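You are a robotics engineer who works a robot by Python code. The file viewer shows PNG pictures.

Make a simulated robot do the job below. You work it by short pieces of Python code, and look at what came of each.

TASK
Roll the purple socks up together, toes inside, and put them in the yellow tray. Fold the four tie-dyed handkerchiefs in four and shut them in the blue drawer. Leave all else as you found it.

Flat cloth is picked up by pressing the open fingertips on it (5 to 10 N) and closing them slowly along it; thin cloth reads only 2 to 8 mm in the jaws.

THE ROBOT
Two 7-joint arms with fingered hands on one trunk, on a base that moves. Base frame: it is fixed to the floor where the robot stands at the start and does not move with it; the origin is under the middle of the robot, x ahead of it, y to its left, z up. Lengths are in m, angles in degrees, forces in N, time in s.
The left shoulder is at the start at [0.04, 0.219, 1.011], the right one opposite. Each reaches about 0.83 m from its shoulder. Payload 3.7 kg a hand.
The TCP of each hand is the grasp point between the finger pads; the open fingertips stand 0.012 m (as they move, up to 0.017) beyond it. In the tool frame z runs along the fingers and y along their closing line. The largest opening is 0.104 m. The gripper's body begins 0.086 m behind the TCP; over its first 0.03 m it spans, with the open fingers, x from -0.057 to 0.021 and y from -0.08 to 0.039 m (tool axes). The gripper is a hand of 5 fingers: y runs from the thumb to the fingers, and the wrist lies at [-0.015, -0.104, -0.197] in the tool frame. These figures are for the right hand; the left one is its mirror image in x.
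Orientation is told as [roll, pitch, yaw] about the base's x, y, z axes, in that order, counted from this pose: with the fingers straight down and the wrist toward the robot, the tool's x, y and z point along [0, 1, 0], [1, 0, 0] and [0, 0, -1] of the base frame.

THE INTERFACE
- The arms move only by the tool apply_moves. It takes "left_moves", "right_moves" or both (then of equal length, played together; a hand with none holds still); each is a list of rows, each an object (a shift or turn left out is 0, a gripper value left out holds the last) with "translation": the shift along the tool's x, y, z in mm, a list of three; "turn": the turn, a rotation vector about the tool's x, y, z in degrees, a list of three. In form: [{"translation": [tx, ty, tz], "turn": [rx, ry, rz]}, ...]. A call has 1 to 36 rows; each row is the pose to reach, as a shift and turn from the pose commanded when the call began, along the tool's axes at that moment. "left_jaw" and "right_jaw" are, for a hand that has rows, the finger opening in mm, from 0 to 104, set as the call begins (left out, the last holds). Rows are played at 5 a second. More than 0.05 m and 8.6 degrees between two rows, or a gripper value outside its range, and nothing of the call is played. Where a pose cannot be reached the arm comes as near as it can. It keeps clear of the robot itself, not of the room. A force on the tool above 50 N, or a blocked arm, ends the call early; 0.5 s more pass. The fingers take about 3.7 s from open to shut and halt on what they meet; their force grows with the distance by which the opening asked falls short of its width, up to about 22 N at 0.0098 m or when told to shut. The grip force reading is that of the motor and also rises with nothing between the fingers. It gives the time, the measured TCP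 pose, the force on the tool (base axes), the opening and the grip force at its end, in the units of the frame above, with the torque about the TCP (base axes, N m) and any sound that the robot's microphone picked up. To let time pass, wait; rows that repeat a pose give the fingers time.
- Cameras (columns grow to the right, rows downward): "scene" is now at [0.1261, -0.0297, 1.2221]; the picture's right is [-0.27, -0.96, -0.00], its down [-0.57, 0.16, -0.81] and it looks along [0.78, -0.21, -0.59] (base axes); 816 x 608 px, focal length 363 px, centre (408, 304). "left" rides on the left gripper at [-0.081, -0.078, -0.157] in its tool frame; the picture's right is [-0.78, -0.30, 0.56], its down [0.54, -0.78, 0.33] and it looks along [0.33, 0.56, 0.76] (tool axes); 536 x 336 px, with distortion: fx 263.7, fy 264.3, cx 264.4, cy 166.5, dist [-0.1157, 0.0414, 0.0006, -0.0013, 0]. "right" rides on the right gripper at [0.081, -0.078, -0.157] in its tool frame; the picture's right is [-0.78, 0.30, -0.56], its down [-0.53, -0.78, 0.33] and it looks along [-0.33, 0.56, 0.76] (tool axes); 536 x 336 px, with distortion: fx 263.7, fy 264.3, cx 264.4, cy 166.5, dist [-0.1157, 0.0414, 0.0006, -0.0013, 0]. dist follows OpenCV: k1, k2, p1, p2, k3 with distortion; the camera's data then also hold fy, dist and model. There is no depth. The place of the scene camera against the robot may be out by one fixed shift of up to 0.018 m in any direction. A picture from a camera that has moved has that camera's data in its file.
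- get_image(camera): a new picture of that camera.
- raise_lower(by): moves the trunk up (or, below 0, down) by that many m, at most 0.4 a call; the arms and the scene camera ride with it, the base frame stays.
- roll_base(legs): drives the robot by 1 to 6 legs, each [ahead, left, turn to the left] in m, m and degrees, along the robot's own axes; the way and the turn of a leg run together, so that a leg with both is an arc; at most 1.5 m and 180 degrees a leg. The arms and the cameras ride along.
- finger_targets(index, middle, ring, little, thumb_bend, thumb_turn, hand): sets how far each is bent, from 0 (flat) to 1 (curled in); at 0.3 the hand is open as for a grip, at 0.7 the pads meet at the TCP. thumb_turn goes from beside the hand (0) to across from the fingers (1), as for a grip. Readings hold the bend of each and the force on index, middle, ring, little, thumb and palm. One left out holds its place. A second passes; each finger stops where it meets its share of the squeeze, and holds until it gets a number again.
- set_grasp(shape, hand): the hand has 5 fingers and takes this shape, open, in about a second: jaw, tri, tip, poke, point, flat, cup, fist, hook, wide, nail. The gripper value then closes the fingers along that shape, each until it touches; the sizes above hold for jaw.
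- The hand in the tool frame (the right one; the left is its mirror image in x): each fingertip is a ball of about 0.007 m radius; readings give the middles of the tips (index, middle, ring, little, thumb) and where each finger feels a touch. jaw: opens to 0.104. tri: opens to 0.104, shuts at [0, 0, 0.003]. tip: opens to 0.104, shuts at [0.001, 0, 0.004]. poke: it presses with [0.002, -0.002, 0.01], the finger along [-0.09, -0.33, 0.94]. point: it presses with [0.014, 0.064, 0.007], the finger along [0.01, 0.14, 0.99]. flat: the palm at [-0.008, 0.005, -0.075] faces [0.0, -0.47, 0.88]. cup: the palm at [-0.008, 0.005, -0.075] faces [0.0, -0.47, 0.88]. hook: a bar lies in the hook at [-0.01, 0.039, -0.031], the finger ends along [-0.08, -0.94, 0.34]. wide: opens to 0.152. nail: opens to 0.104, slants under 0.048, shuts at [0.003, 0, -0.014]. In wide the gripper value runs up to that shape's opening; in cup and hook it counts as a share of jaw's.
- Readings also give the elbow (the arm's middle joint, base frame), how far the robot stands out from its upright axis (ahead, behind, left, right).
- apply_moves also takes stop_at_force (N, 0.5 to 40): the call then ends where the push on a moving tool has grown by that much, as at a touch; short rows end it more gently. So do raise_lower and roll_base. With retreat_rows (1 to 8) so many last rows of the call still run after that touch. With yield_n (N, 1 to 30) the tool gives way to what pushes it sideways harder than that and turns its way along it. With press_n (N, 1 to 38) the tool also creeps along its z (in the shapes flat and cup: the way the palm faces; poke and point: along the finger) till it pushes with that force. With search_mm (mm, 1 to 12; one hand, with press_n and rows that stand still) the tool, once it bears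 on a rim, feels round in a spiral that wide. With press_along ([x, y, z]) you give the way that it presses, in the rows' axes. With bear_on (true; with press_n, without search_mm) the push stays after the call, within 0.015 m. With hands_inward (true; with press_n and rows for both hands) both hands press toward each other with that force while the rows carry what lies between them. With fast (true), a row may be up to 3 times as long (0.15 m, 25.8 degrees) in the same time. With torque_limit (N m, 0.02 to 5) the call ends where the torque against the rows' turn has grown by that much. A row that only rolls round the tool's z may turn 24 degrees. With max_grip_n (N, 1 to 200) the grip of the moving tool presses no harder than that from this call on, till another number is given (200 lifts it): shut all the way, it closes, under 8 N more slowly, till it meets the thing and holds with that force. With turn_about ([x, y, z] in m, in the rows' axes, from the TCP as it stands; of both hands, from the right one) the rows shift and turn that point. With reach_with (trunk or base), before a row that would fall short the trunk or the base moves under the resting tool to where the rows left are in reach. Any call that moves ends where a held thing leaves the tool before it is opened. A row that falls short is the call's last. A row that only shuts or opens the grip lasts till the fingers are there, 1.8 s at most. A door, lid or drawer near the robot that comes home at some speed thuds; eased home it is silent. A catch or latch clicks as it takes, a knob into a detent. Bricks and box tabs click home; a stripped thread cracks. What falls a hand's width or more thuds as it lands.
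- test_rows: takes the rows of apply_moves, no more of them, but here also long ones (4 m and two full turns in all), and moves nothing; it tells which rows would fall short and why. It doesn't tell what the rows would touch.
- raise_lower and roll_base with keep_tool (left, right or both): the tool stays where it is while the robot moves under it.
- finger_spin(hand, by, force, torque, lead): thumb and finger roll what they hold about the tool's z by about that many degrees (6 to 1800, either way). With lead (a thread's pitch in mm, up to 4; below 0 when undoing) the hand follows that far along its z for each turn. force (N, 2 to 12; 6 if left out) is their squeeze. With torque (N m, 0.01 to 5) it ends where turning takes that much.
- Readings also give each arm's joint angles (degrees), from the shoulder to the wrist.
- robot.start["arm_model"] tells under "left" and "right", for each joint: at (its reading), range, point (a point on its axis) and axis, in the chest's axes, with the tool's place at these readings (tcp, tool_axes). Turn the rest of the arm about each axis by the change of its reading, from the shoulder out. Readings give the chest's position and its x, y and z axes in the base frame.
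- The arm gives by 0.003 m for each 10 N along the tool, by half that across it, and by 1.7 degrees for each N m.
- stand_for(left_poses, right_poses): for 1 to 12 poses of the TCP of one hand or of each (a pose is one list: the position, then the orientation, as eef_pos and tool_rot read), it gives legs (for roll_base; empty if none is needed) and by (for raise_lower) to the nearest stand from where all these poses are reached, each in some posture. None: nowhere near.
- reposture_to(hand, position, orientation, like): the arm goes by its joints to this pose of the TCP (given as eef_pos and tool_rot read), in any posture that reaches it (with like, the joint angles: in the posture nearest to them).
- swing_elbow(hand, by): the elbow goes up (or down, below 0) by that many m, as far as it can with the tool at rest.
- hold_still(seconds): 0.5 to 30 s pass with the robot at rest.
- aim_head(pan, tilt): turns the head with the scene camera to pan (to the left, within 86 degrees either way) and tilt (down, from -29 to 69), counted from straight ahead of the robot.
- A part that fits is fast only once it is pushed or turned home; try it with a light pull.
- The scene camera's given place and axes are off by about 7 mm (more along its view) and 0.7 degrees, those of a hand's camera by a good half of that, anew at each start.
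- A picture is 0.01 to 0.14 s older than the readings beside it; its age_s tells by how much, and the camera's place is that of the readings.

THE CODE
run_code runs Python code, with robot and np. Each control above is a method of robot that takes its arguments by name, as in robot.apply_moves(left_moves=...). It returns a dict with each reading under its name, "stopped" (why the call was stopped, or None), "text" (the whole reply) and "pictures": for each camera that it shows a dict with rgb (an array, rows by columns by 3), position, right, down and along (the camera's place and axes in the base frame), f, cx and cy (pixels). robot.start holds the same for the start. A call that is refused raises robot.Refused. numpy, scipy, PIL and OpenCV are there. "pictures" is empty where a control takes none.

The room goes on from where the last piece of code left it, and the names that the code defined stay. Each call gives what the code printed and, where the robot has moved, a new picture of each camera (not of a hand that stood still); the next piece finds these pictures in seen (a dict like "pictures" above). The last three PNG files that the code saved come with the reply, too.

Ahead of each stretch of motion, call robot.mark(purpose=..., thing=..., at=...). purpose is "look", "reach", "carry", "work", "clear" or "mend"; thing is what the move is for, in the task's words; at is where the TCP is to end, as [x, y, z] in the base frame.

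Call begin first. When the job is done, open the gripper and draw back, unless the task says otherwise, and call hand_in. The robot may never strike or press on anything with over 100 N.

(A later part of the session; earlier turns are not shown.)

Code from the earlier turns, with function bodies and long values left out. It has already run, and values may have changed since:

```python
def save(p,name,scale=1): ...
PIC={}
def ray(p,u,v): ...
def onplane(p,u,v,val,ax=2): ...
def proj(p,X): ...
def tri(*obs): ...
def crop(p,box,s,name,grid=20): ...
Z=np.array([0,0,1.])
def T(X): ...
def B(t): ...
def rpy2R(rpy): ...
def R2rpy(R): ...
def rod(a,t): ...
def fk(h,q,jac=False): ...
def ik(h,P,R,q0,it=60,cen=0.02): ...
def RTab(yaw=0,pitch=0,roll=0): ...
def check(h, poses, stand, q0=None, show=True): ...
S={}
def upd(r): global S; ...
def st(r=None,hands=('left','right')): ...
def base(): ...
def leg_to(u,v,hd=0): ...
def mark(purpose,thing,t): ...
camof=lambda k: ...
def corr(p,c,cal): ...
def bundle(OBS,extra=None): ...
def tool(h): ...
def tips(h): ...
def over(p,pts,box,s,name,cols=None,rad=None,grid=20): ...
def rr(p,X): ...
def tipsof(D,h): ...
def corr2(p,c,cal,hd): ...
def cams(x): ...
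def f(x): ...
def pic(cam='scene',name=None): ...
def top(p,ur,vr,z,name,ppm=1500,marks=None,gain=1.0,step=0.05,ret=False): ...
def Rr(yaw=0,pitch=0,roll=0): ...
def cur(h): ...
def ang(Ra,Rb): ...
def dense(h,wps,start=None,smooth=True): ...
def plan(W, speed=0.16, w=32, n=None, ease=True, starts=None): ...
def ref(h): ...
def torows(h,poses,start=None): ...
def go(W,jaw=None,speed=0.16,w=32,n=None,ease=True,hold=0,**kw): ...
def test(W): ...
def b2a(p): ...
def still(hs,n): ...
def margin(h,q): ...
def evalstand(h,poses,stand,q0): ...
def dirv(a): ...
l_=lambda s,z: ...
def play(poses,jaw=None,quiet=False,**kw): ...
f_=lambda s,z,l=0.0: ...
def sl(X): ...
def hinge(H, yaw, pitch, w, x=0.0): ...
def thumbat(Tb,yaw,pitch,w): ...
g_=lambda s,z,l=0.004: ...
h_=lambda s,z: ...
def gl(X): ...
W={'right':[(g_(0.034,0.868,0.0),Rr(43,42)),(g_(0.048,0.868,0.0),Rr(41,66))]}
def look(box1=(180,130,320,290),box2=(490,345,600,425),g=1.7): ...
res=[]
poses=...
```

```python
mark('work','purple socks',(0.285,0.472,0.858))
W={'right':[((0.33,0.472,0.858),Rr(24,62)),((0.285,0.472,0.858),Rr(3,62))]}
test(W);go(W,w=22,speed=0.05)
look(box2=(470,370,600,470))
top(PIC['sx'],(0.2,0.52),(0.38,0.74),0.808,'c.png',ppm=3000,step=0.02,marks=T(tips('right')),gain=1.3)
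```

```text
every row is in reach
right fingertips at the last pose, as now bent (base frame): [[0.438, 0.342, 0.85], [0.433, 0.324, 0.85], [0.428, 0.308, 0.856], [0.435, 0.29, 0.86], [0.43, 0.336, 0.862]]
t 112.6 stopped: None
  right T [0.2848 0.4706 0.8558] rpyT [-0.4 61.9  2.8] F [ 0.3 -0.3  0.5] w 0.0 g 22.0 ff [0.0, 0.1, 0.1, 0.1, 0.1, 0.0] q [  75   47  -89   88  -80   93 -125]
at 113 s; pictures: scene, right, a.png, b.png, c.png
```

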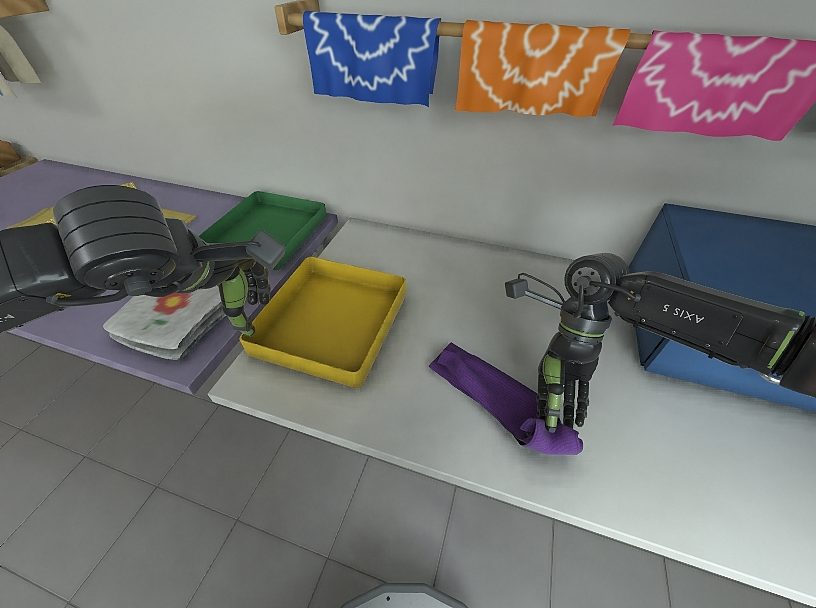

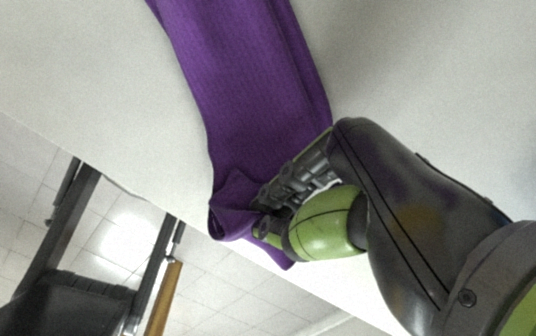

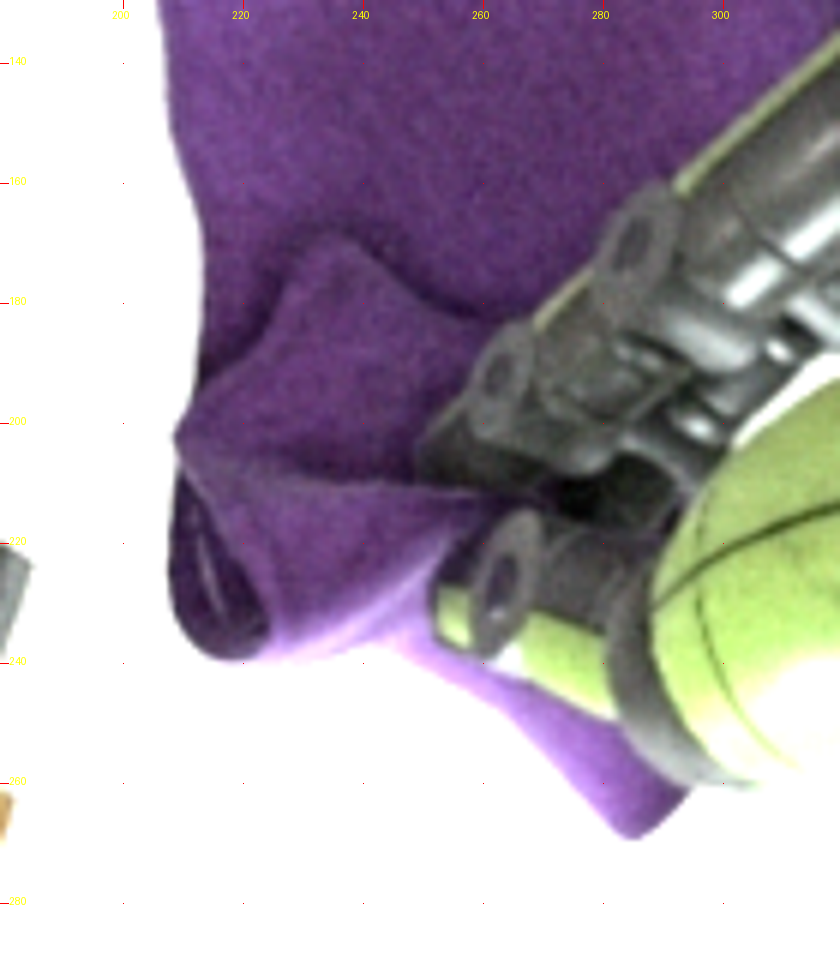

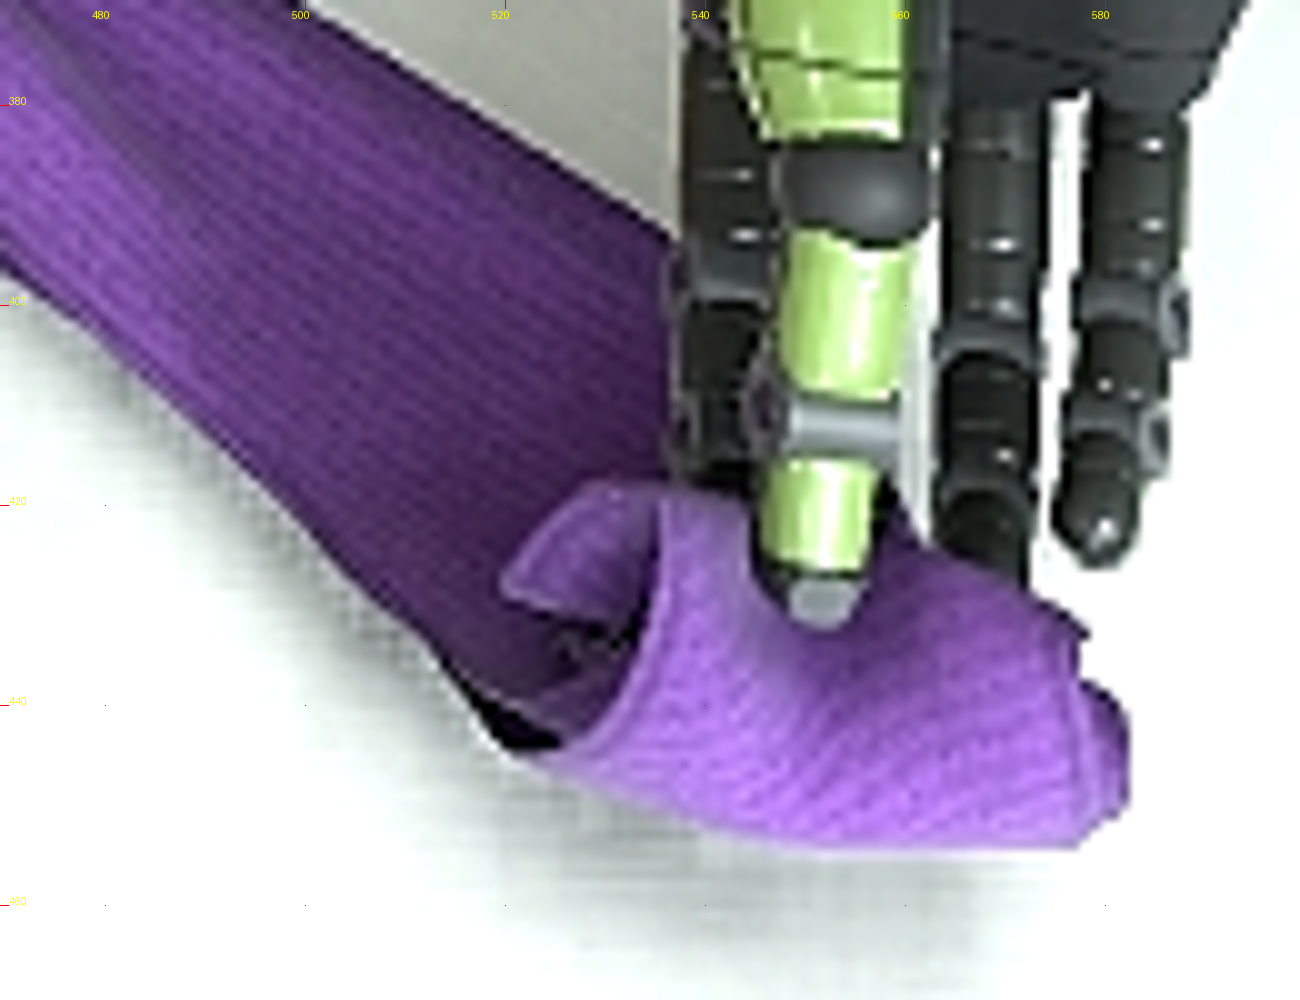

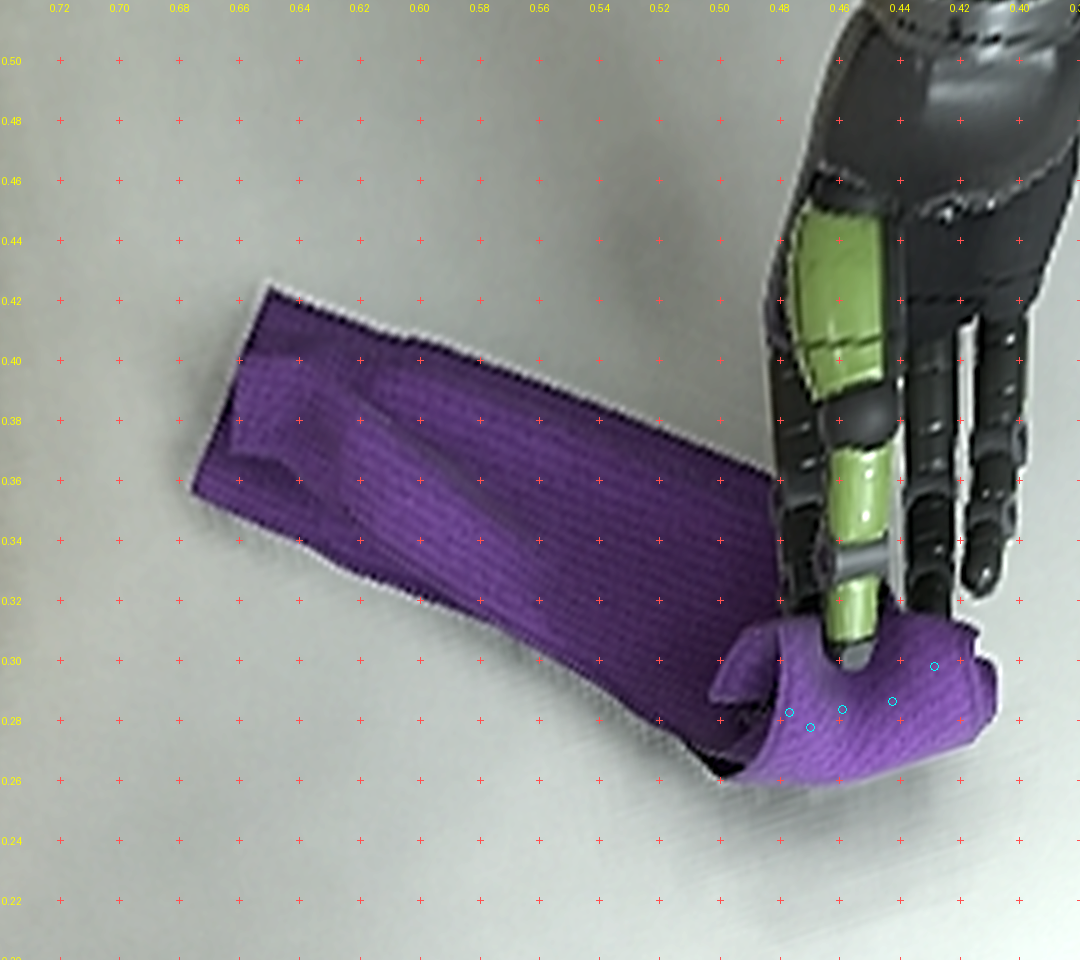

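```python
P=np.array([0.285,0.472,0])
mark('work','purple socks',(0.322,0.492,0.839))
W={'right':[((0.289,0.474,0.851),Rr(6,68)),((0.305,0.482,0.846),Rr(14,70)),((0.323,0.493,0.840),Rr(22,66))]}
test(W);go(W,w=15,speed=0.025)
look(box2=(470,360,600,460))
top(PIC['sx'],(0.2,0.52),(0.38,0.74),0.808,'c.png',ppm=3000,step=0.02,marks=T(tips('right')),gain=1.3)
```

```text
every row is in reach
right fingertips at the last pose, as now bent (base frame): [[0.478, 0.347, 0.832], [0.479, 0.329, 0.832], [0.481, 0.312, 0.839], [0.493, 0.297, 0.842], [0.474, 0.339, 0.844]]
t 115.5 stopped: None
  right T [0.3236 0.4925 0.837 ] rpyT [-0.6 65.7 21.4] F [ 0.5 -0.4  0. ] w 0.0 g 22.0 ff [0.0, 0.0, 0.1, 0.0, 0.0, 0.1] q [  75   31  -92   66  -83  100 -148]
at 116 s; pictures: scene, right, a.png, b.png, c.png
```

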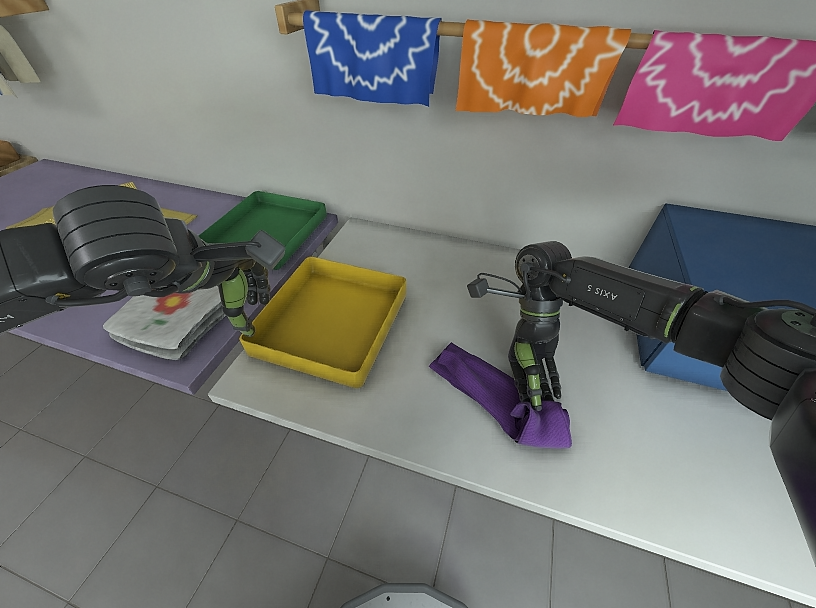

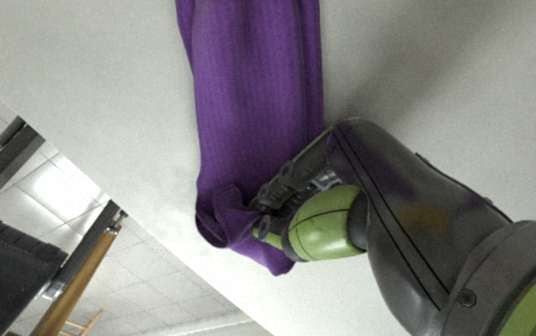

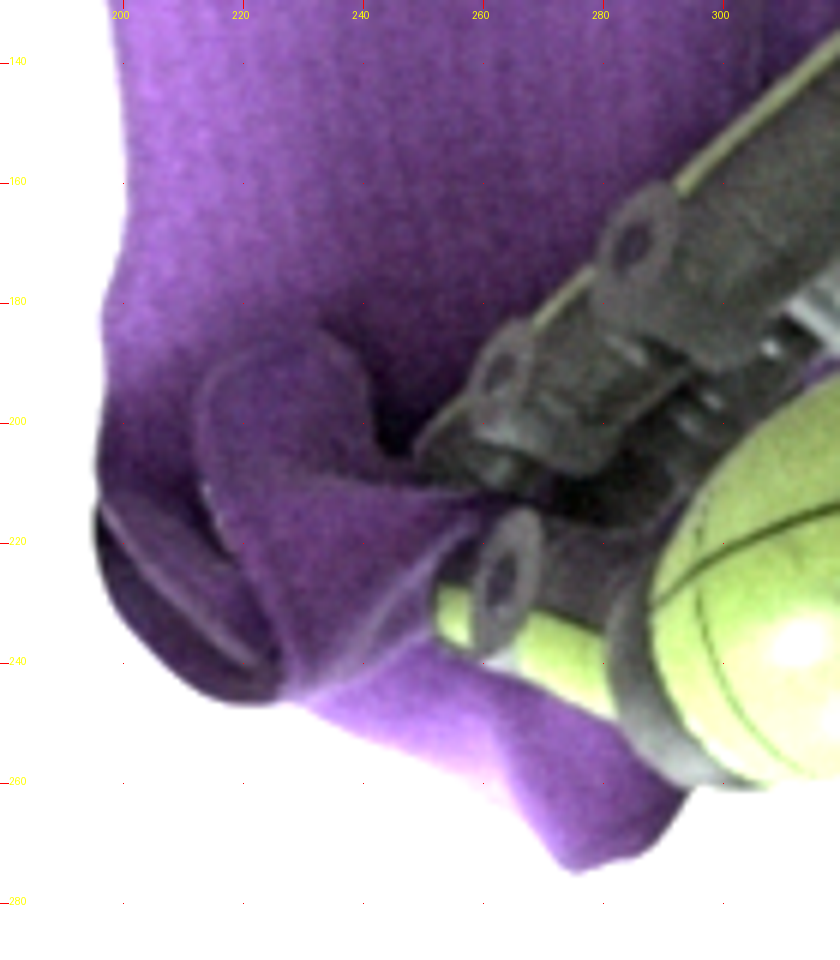

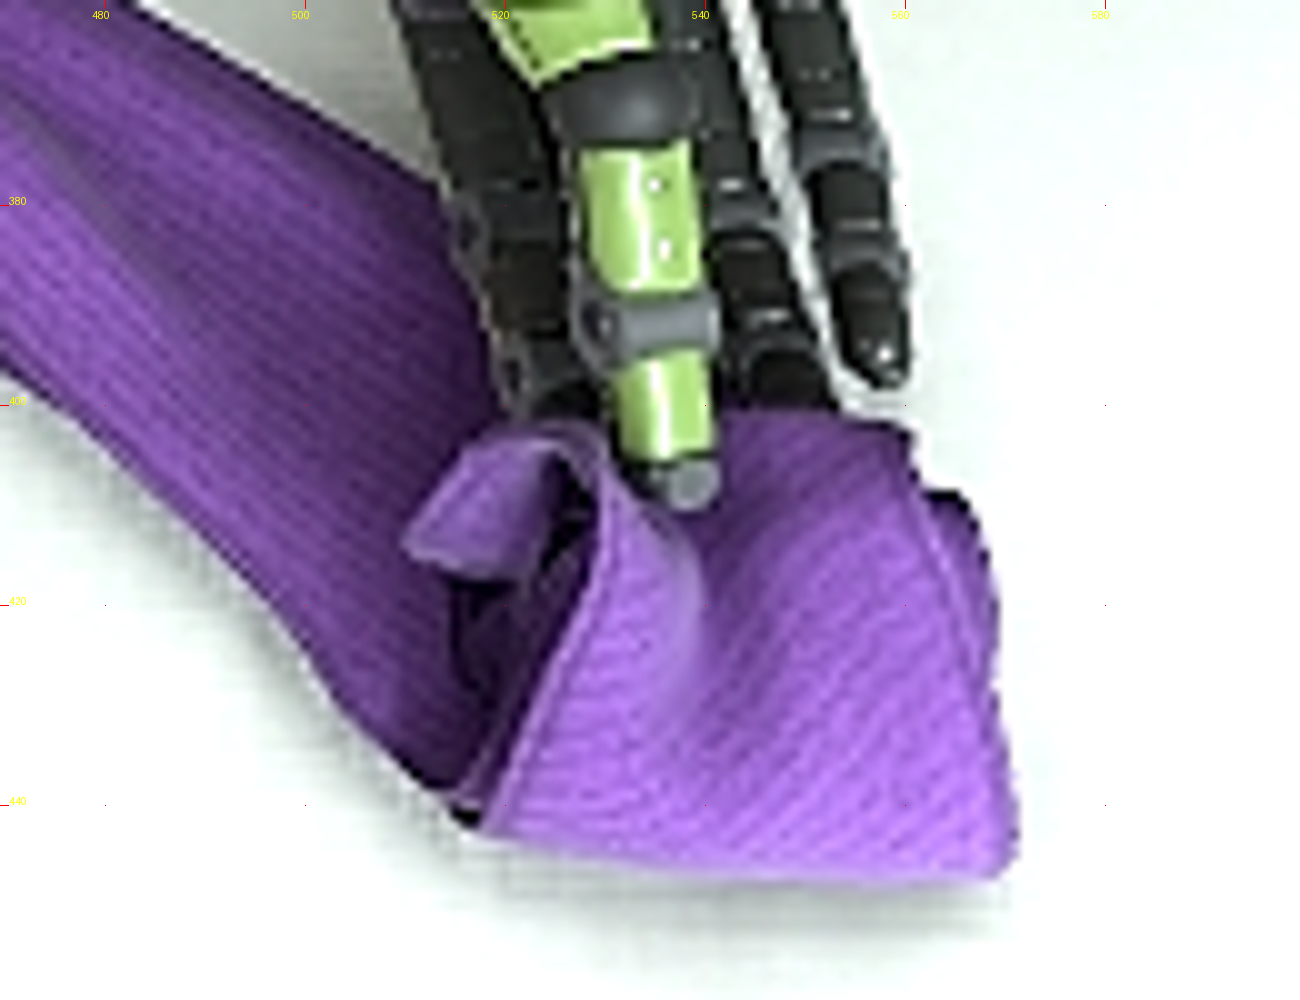

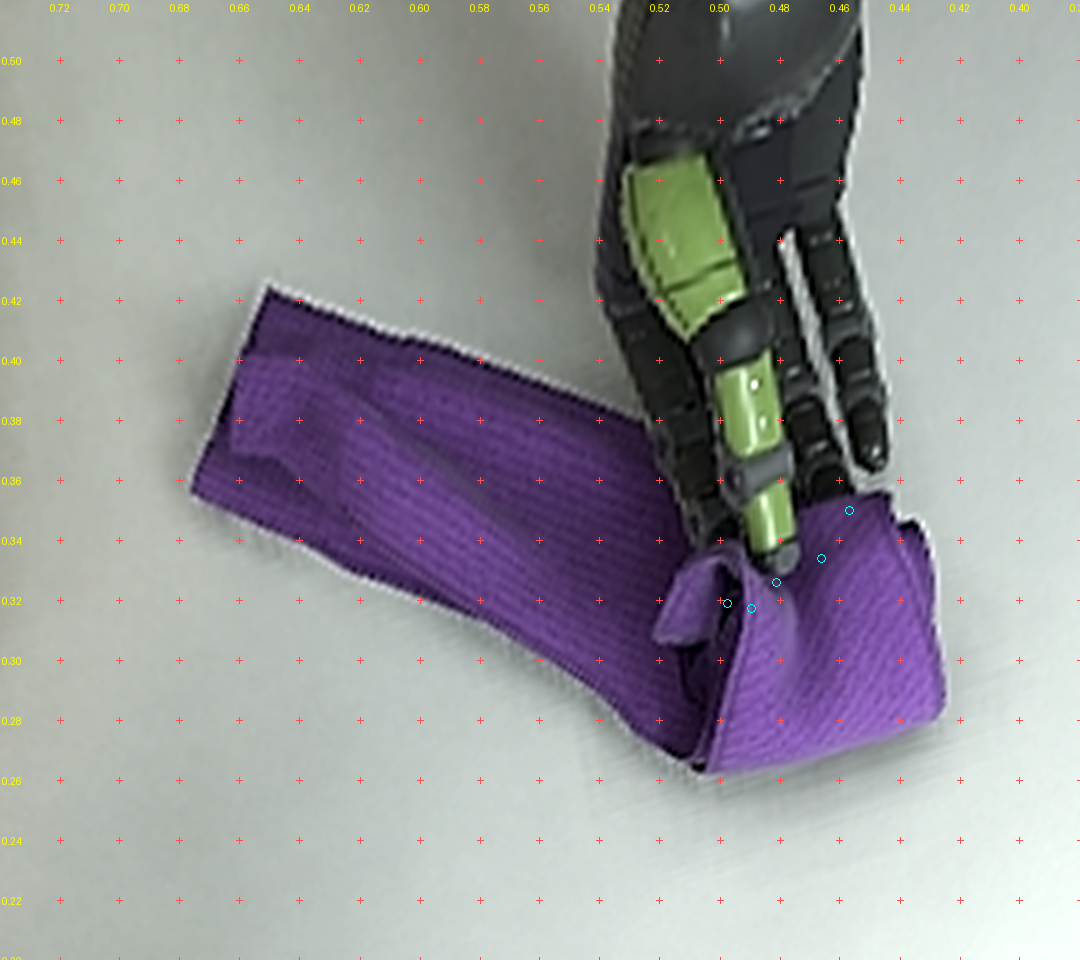

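```python
Tb=T(tips('right'))[4];print(Tb);YW=22;D=dirv(24)
def tz(z,s=0): return np.array([Tb[0],Tb[1],z])+D*s
mark('work','purple socks',thumbat(tz(0.827),YW,5,36)[0])
play({'right':[thumbat(tz(z),YW,a,w) for a,w,z in [(58,4,0.844),(50,9,0.842),(42,13,0.841)]]},jaw={'right':13},quiet=True)
play({'right':[thumbat(tz(z),YW+i,a,w) for i,(a,w,z) in enumerate([(34,18,0.840),(26,24,0.839),(19,29,0.837),(12,35,0.833),(6,36,0.829)])]},jaw={'right':36})
print(T(tips('right')))
look(box1=(160,130,340,330),box2=(470,360,600,460))
top(PIC['sx'],(0.2,0.52),(0.38,0.74),0.815,'c.png',ppm=3000,step=0.02,marks=T(tips('right')),gain=1.3)
```

```text
[0.3173 0.4894 0.8434]
t 118.1 stopped: None
  right T [0.3395 0.4997 0.8273] rpyT [-0.3  5.7 26. ] F [ 0.1 -0.2  0.1] w 0.0374 g 0.2 ff [0.0, 0.0, 0.0, 0.0, 0.0, 0.0] q [  71   59  -94  121 -138   63 -114]
[[0.3595 0.5155 0.8211]
 [0.3663 0.4997 0.8216]
 [0.3739 0.4858 0.8251]
 [0.3849 0.4738 0.8365]
 [0.3162 0.4879 0.8279]]
at 118 s; pictures: scene, right, a.png, b.png, c.png
```

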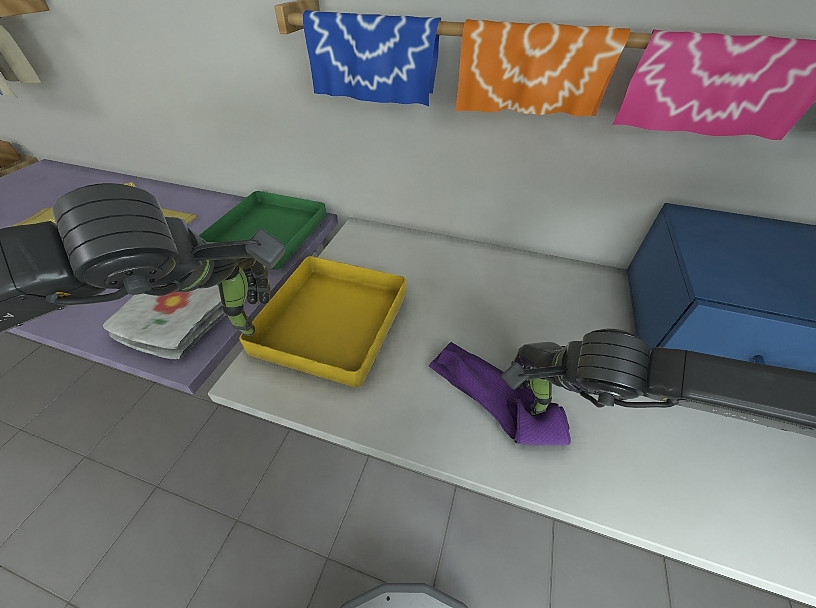

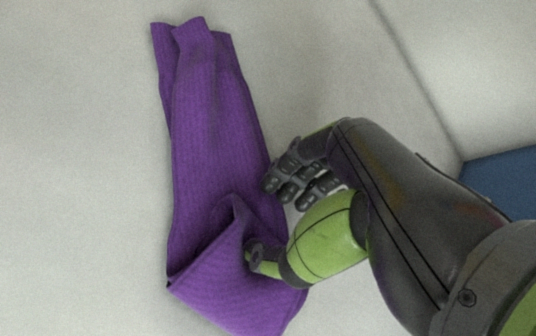

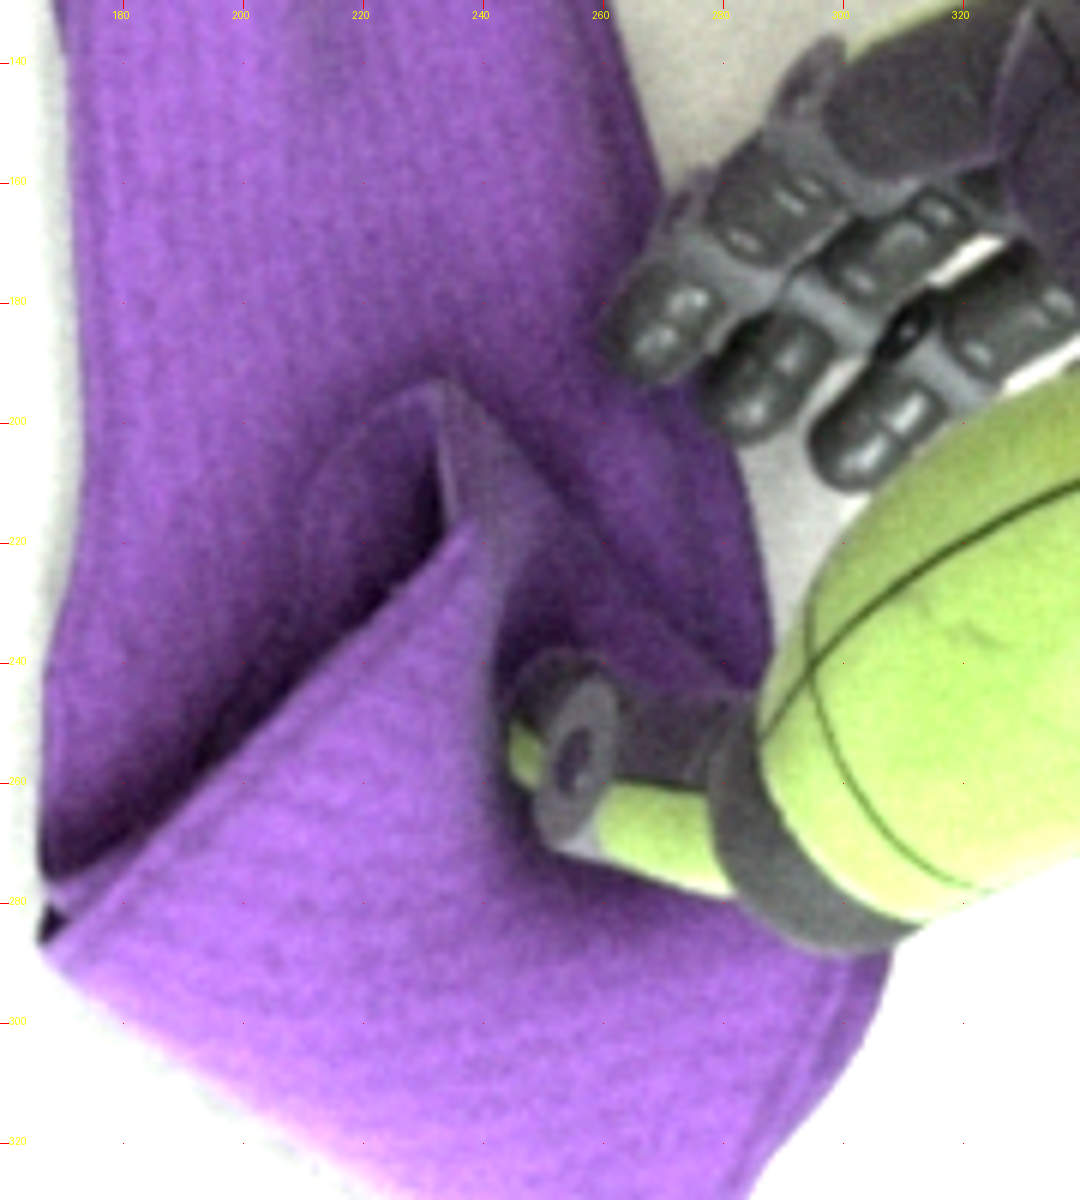

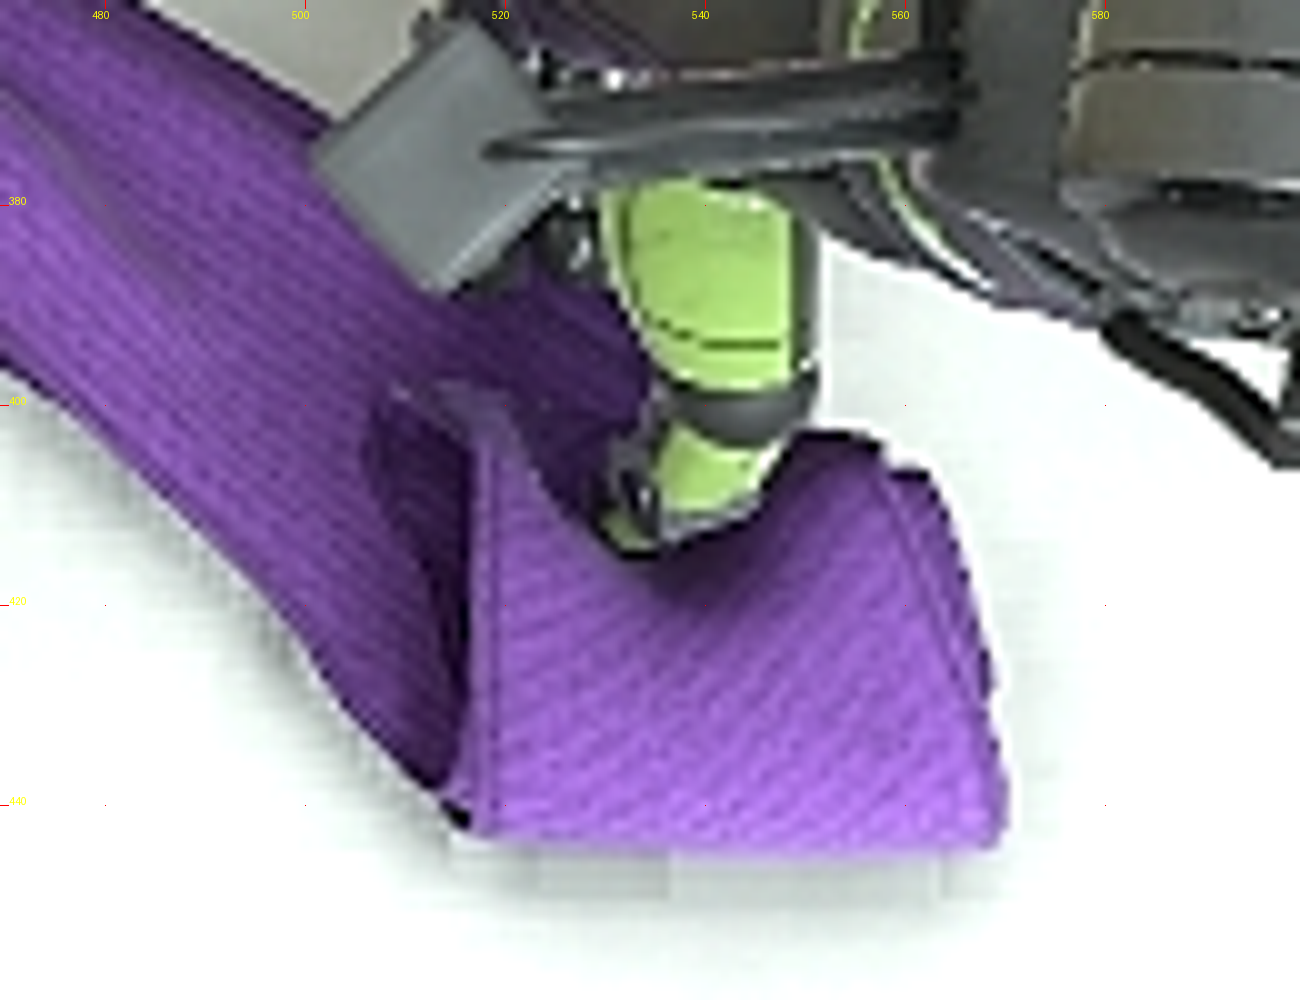

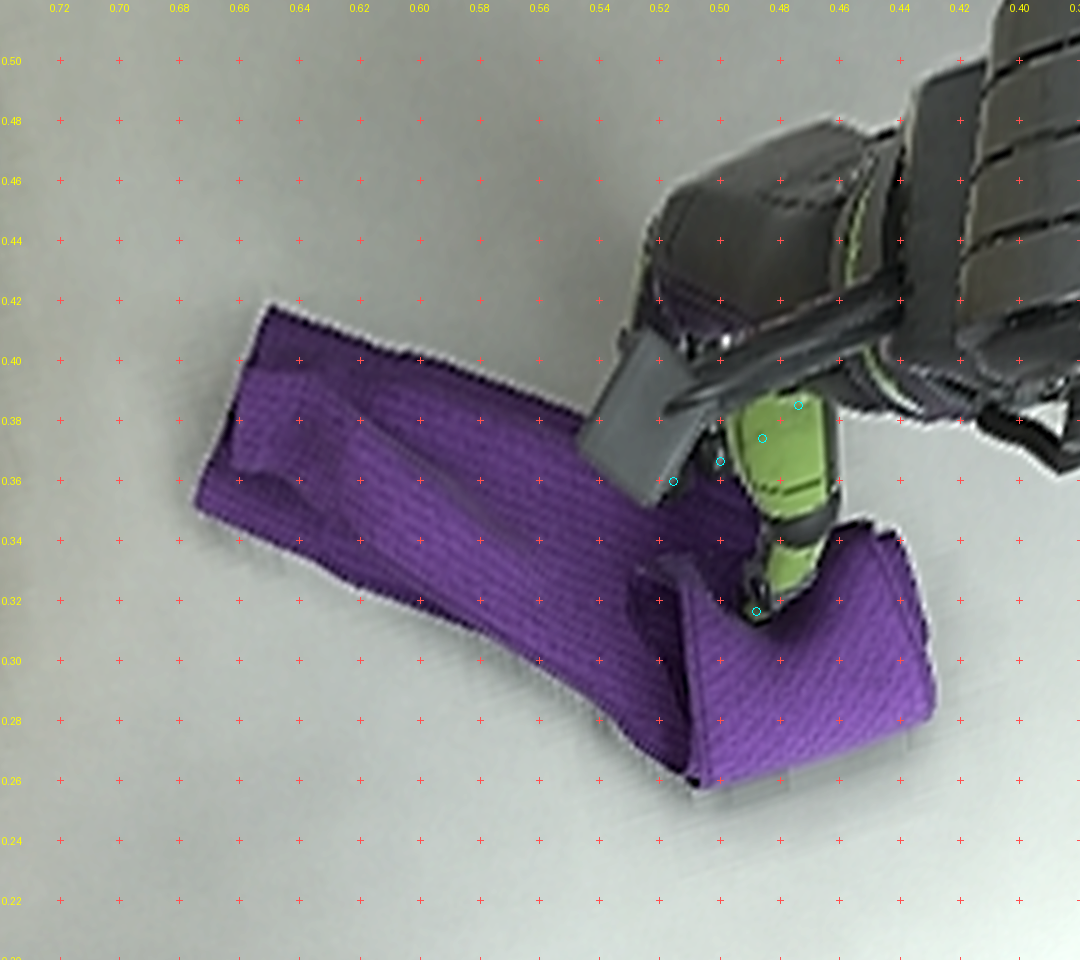

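```python
p=PIC['sx'];q=PIC['rx']
for nm,a,b in [('front in',(508.5,398),(233,193)),('top front in',(518,404),(239,216)),('rear in',(516,442),(166,286)),('toe edge',(506,405),(211,210))]:
    X,e=tri((p,*a),(q,*b));print(nm,T(X),e)
for z in(0.812,0.82):print(z,[T(onplane(q,u,v,z))[:2] for u,v in [(240,200),(258,220),(280,240)]])
print('rear',[T(onplane(p,u,v,0.812))[:2] for u,v in [(520,443),(545,445),(568,444)]])
top(q,(0.24,0.42),(0.41,0.59),0.815,'a.png',ppm=5000,step=0.02,marks=T(tips('right')),gain=1.6)
```

```text
front in [0.3439 0.5254 0.7952] [0.0009, 0.0009]
top front in [0.3324 0.5095 0.8039] [0.0011, 0.0011]
rear in [0.2623 0.5057 0.8077] [0.0008, 0.0008]
toe edge [0.3072 0.5307 0.8307] [0.0019, 0.0019]
0.812 [array([0.3374, 0.5191]), array([0.3405, 0.4982]), array([0.3466, 0.4738])]
0.82 [array([0.3334, 0.5204]), array([0.3363, 0.5004]), array([0.3422, 0.4771])]
rear [array([0.2602, 0.5012]), array([0.2692, 0.4643]), array([0.2821, 0.4306])]
at 118 s; pictures: a.png
```

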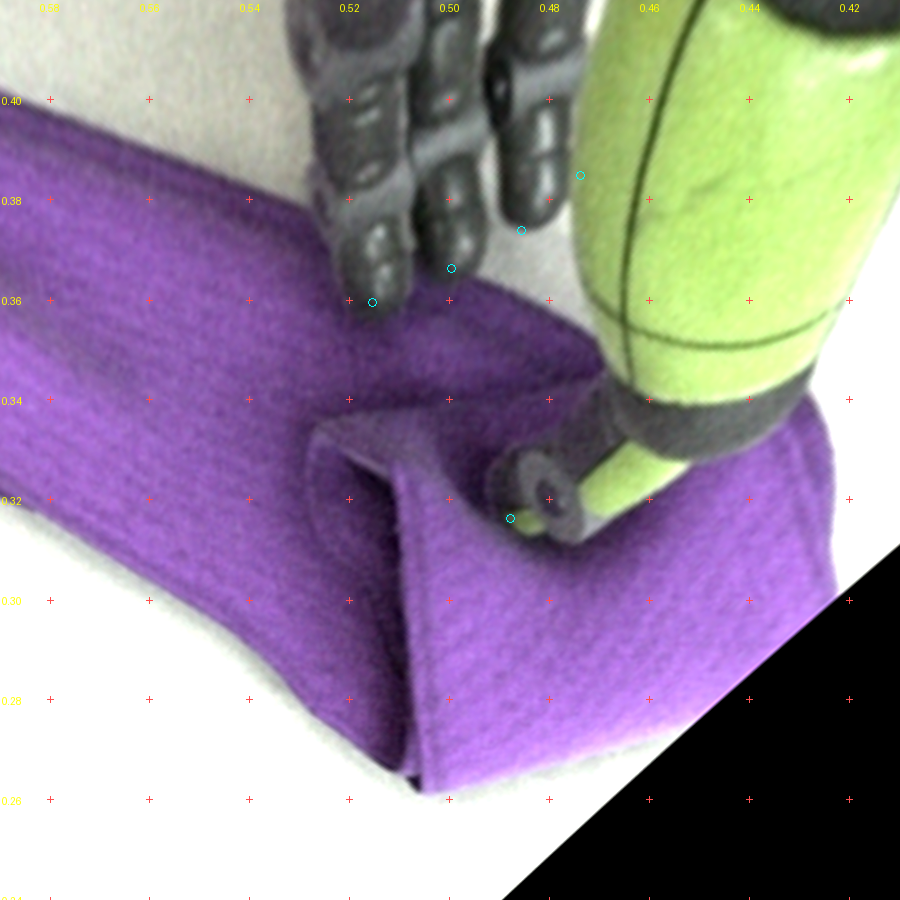

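```python
Tb=T(tips('right'))[4];Tb[2]=0.8275;print(Tb)
def byheights(Tb,yaw,w,zf):
    d=w/1000+0.0145;a=np.degrees(np.arcsin((Tb[2]-zf-0.0014)/d));return thumbat(Tb,yaw,a,w)
mark('work','purple socks',thumbat(Tb,13,-10,0)[0])
ps=[byheights(Tb,y,w,zf) for y,w,zf in [(20,32,0.8205),(15,26.5,0.820),(13,21,0.8195),(13,15,0.8198),(13,10,0.8225),(13,4,0.8262),(13,0,0.8285),(13,0,0.8295)]]
print([np.round(R2rpy(R),1) for _,R in ps])
play({'right':ps},jaw={'right':0})
print(T(tips('right')))
look(box1=(160,130,340,330),box2=(470,360,600,460))
```

```text
[0.3162 0.4879 0.8275]
[array([-0. ,  6.9, 20. ]), array([ 0. ,  8.6, 15. ]), array([ 0. , 10.7, 13. ]), array([ 0. , 12.3, 13. ]), array([ 0. ,  8.4, 13. ]), array([ 0. , -0.3, 13. ]), array([-0. , -9.5, 13. ]), array([  0. , -13.6,  13. ])]
Traceback (most recent call last):
  File "code61", line 7, in <module>
    play({'right':ps},jaw={'right':0})
    ~~~~^^^^^^^^^^^^^^^^^^^^^^^^^^^^^^
  File "code27", line 10, in play
    r=upd(robot.apply_moves(**a))
          ~~~~~~~~~~~~~~~~~^^^^^
Refused: row 6 steps farther than a row can; nothing moved
at 118 s; pictures: scene
```

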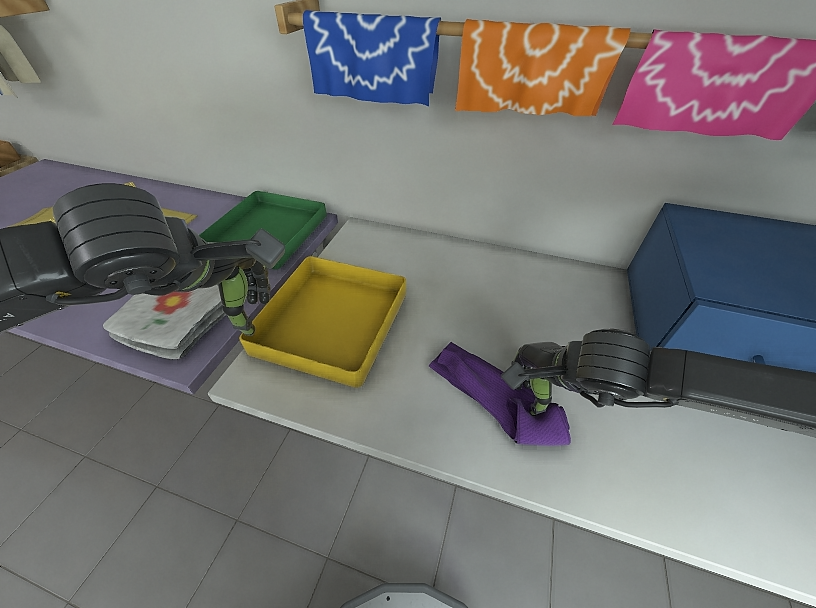

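```python
ps=[thumbat(Tb,y,a,w) for y,a,w in [(20,6.9,32),(15,8.6,26.5),(13,10.7,21),(13,12.3,15),(13,9,10),(13,1.2,4),(13,-6.5,0),(13,-10,0)]]
play({'right':ps},jaw={'right':0})
print(T(tips('right')))
look(box1=(160,130,340,330),box2=(470,360,600,460))
```

```text
>> ['right hand out of reach, approached as far as the arm can: row 8 (row 8: joint 5 at its end (1 is at the shoulder); short by 0.0 m and 3.0 degrees)']
t 120.6 stopped: None
  right T [0.3232 0.4887 0.8292] rpyT [-0.1 -7.  12.9] F [-0.2 -0.3  1.2] w 0.0 g 22.3 ff [0.0, 0.0, 0.1, 0.0, 0.0, 0.1] q [  72   60 -105  132 -164   73  -84]
[[0.3232 0.4949 0.8261]
 [0.3297 0.4775 0.8232]
 [0.3293 0.4608 0.8276]
 [0.3335 0.4473 0.8411]
 [0.3185 0.4869 0.8244]]
at 121 s; pictures: scene, right, a.png, b.png
```

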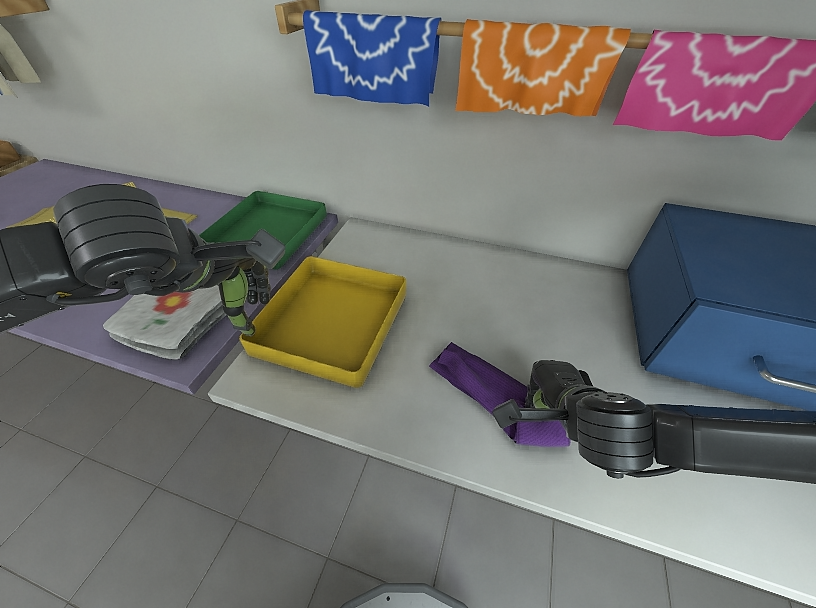

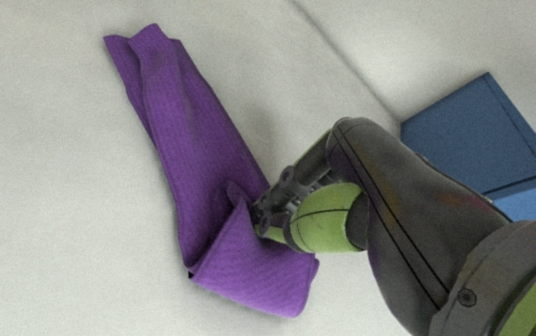

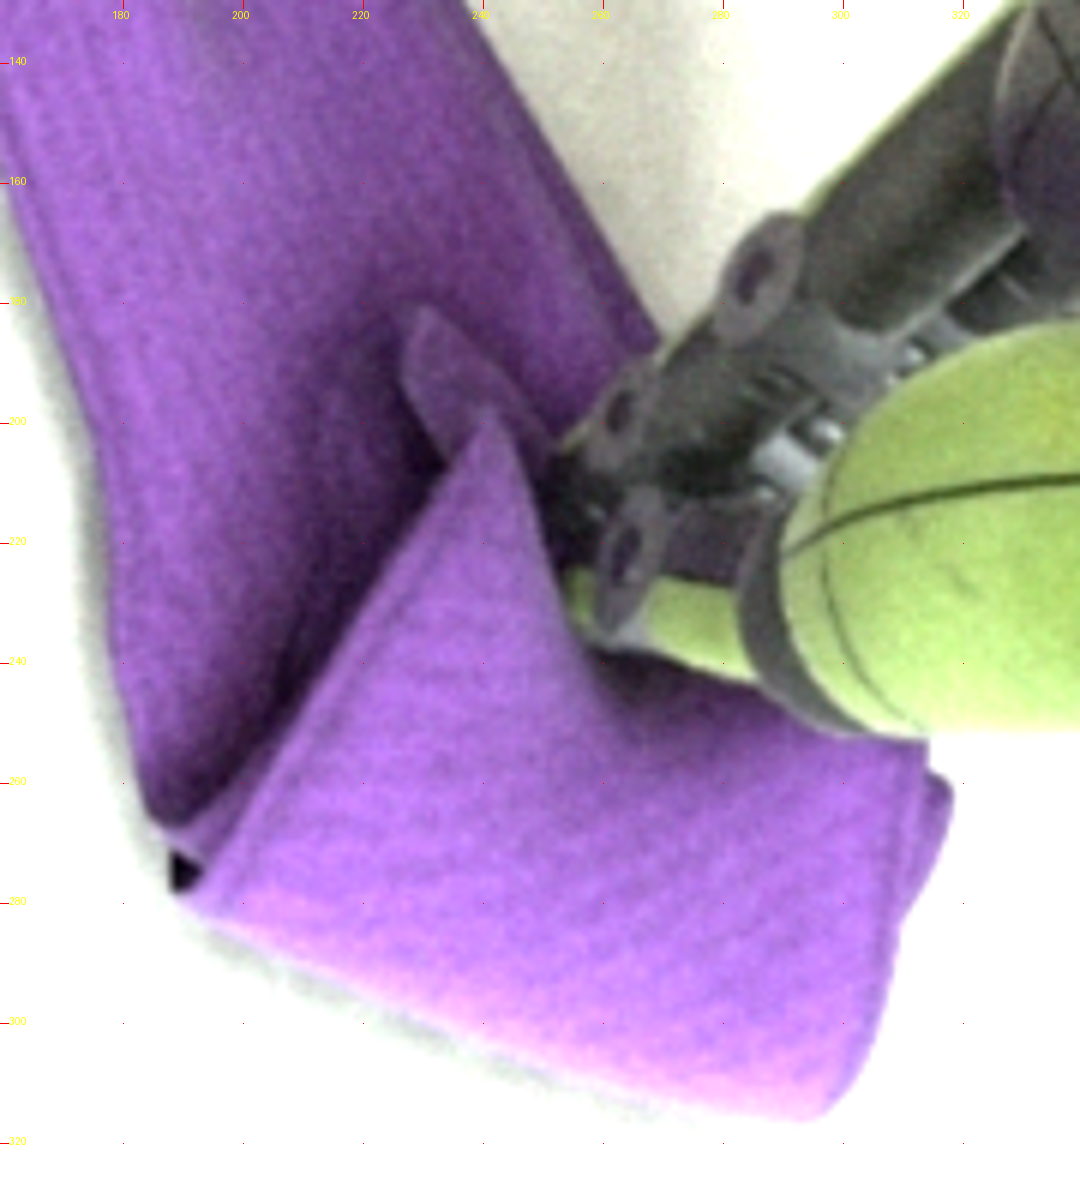

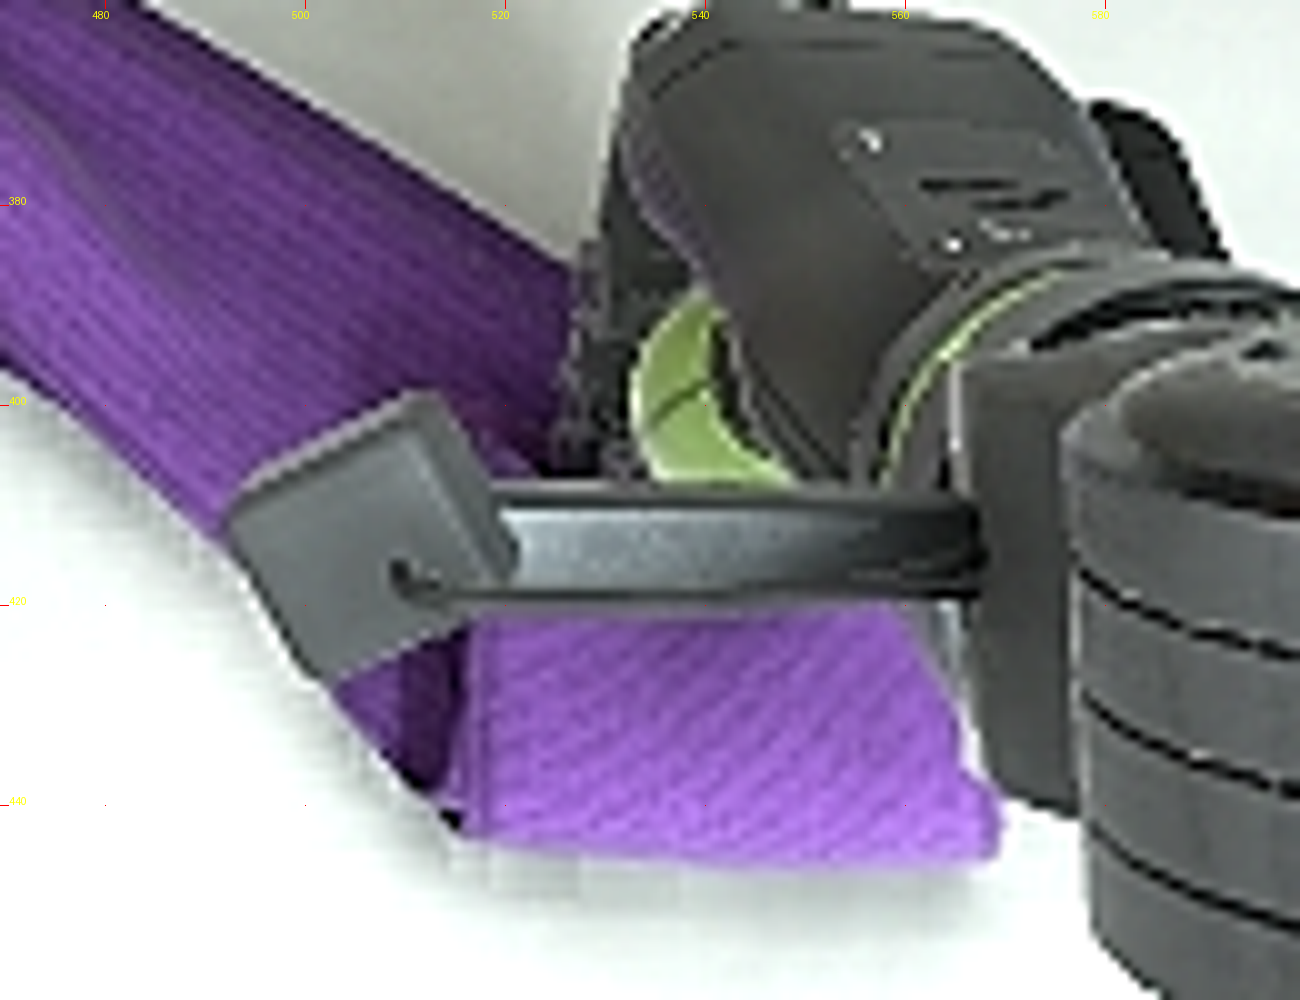

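```python
H=np.array([0.3275,0.4885,0.8255])
mark('work','purple socks',hinge(H,28,-3,62)[0])
seq=[(13,0.5,3),(14,8.5,8),(15,16.5,14),(17,23,19),(19,26,25),(21,25,31),(23,22,36),(25,19,42),(27,16,47),(28,13,53),(28,9,59),(28,3,62),(28,-3,62)]
ps=[hinge(H,y,a,w) for y,a,w in seq]
test({'right':ps})
play({'right':ps},jaw={'right':62})
print(T(tips('right')))
look(box1=(160,110,350,336),box2=(470,360,600,470))
top(PIC['rx'],(0.22,0.42),(0.39,0.59),0.815,'c.png',ppm=4500,step=0.02,marks=T(tips('right')),gain=1.6)
```

```text
every row is in reach
right fingertips at the last pose, as now bent (base frame): [[0.445, 0.337, 0.825], [0.45, 0.32, 0.822], [0.449, 0.302, 0.827], [0.452, 0.287, 0.84], [0.441, 0.328, 0.824]]
t 123.8 stopped: None
  right T [0.2938 0.4701 0.8282] rpyT [-0.1 -3.2 28.2] F [-0.4 -0.1  1.2] w 0.0627 g 0.0 ff [0.0, 0.1, 0.0, 0.1, 0.0, 0.1] q [  70   70 -103  135 -159   58 -102]
[[0.3242 0.4932 0.827 ]
 [0.3325 0.4786 0.826 ]
 [0.3406 0.4634 0.8301]
 [0.3491 0.4506 0.8426]
 [0.2595 0.4516 0.823 ]]
at 124 s; pictures: scene, right, a.png, b.png, c.png
```

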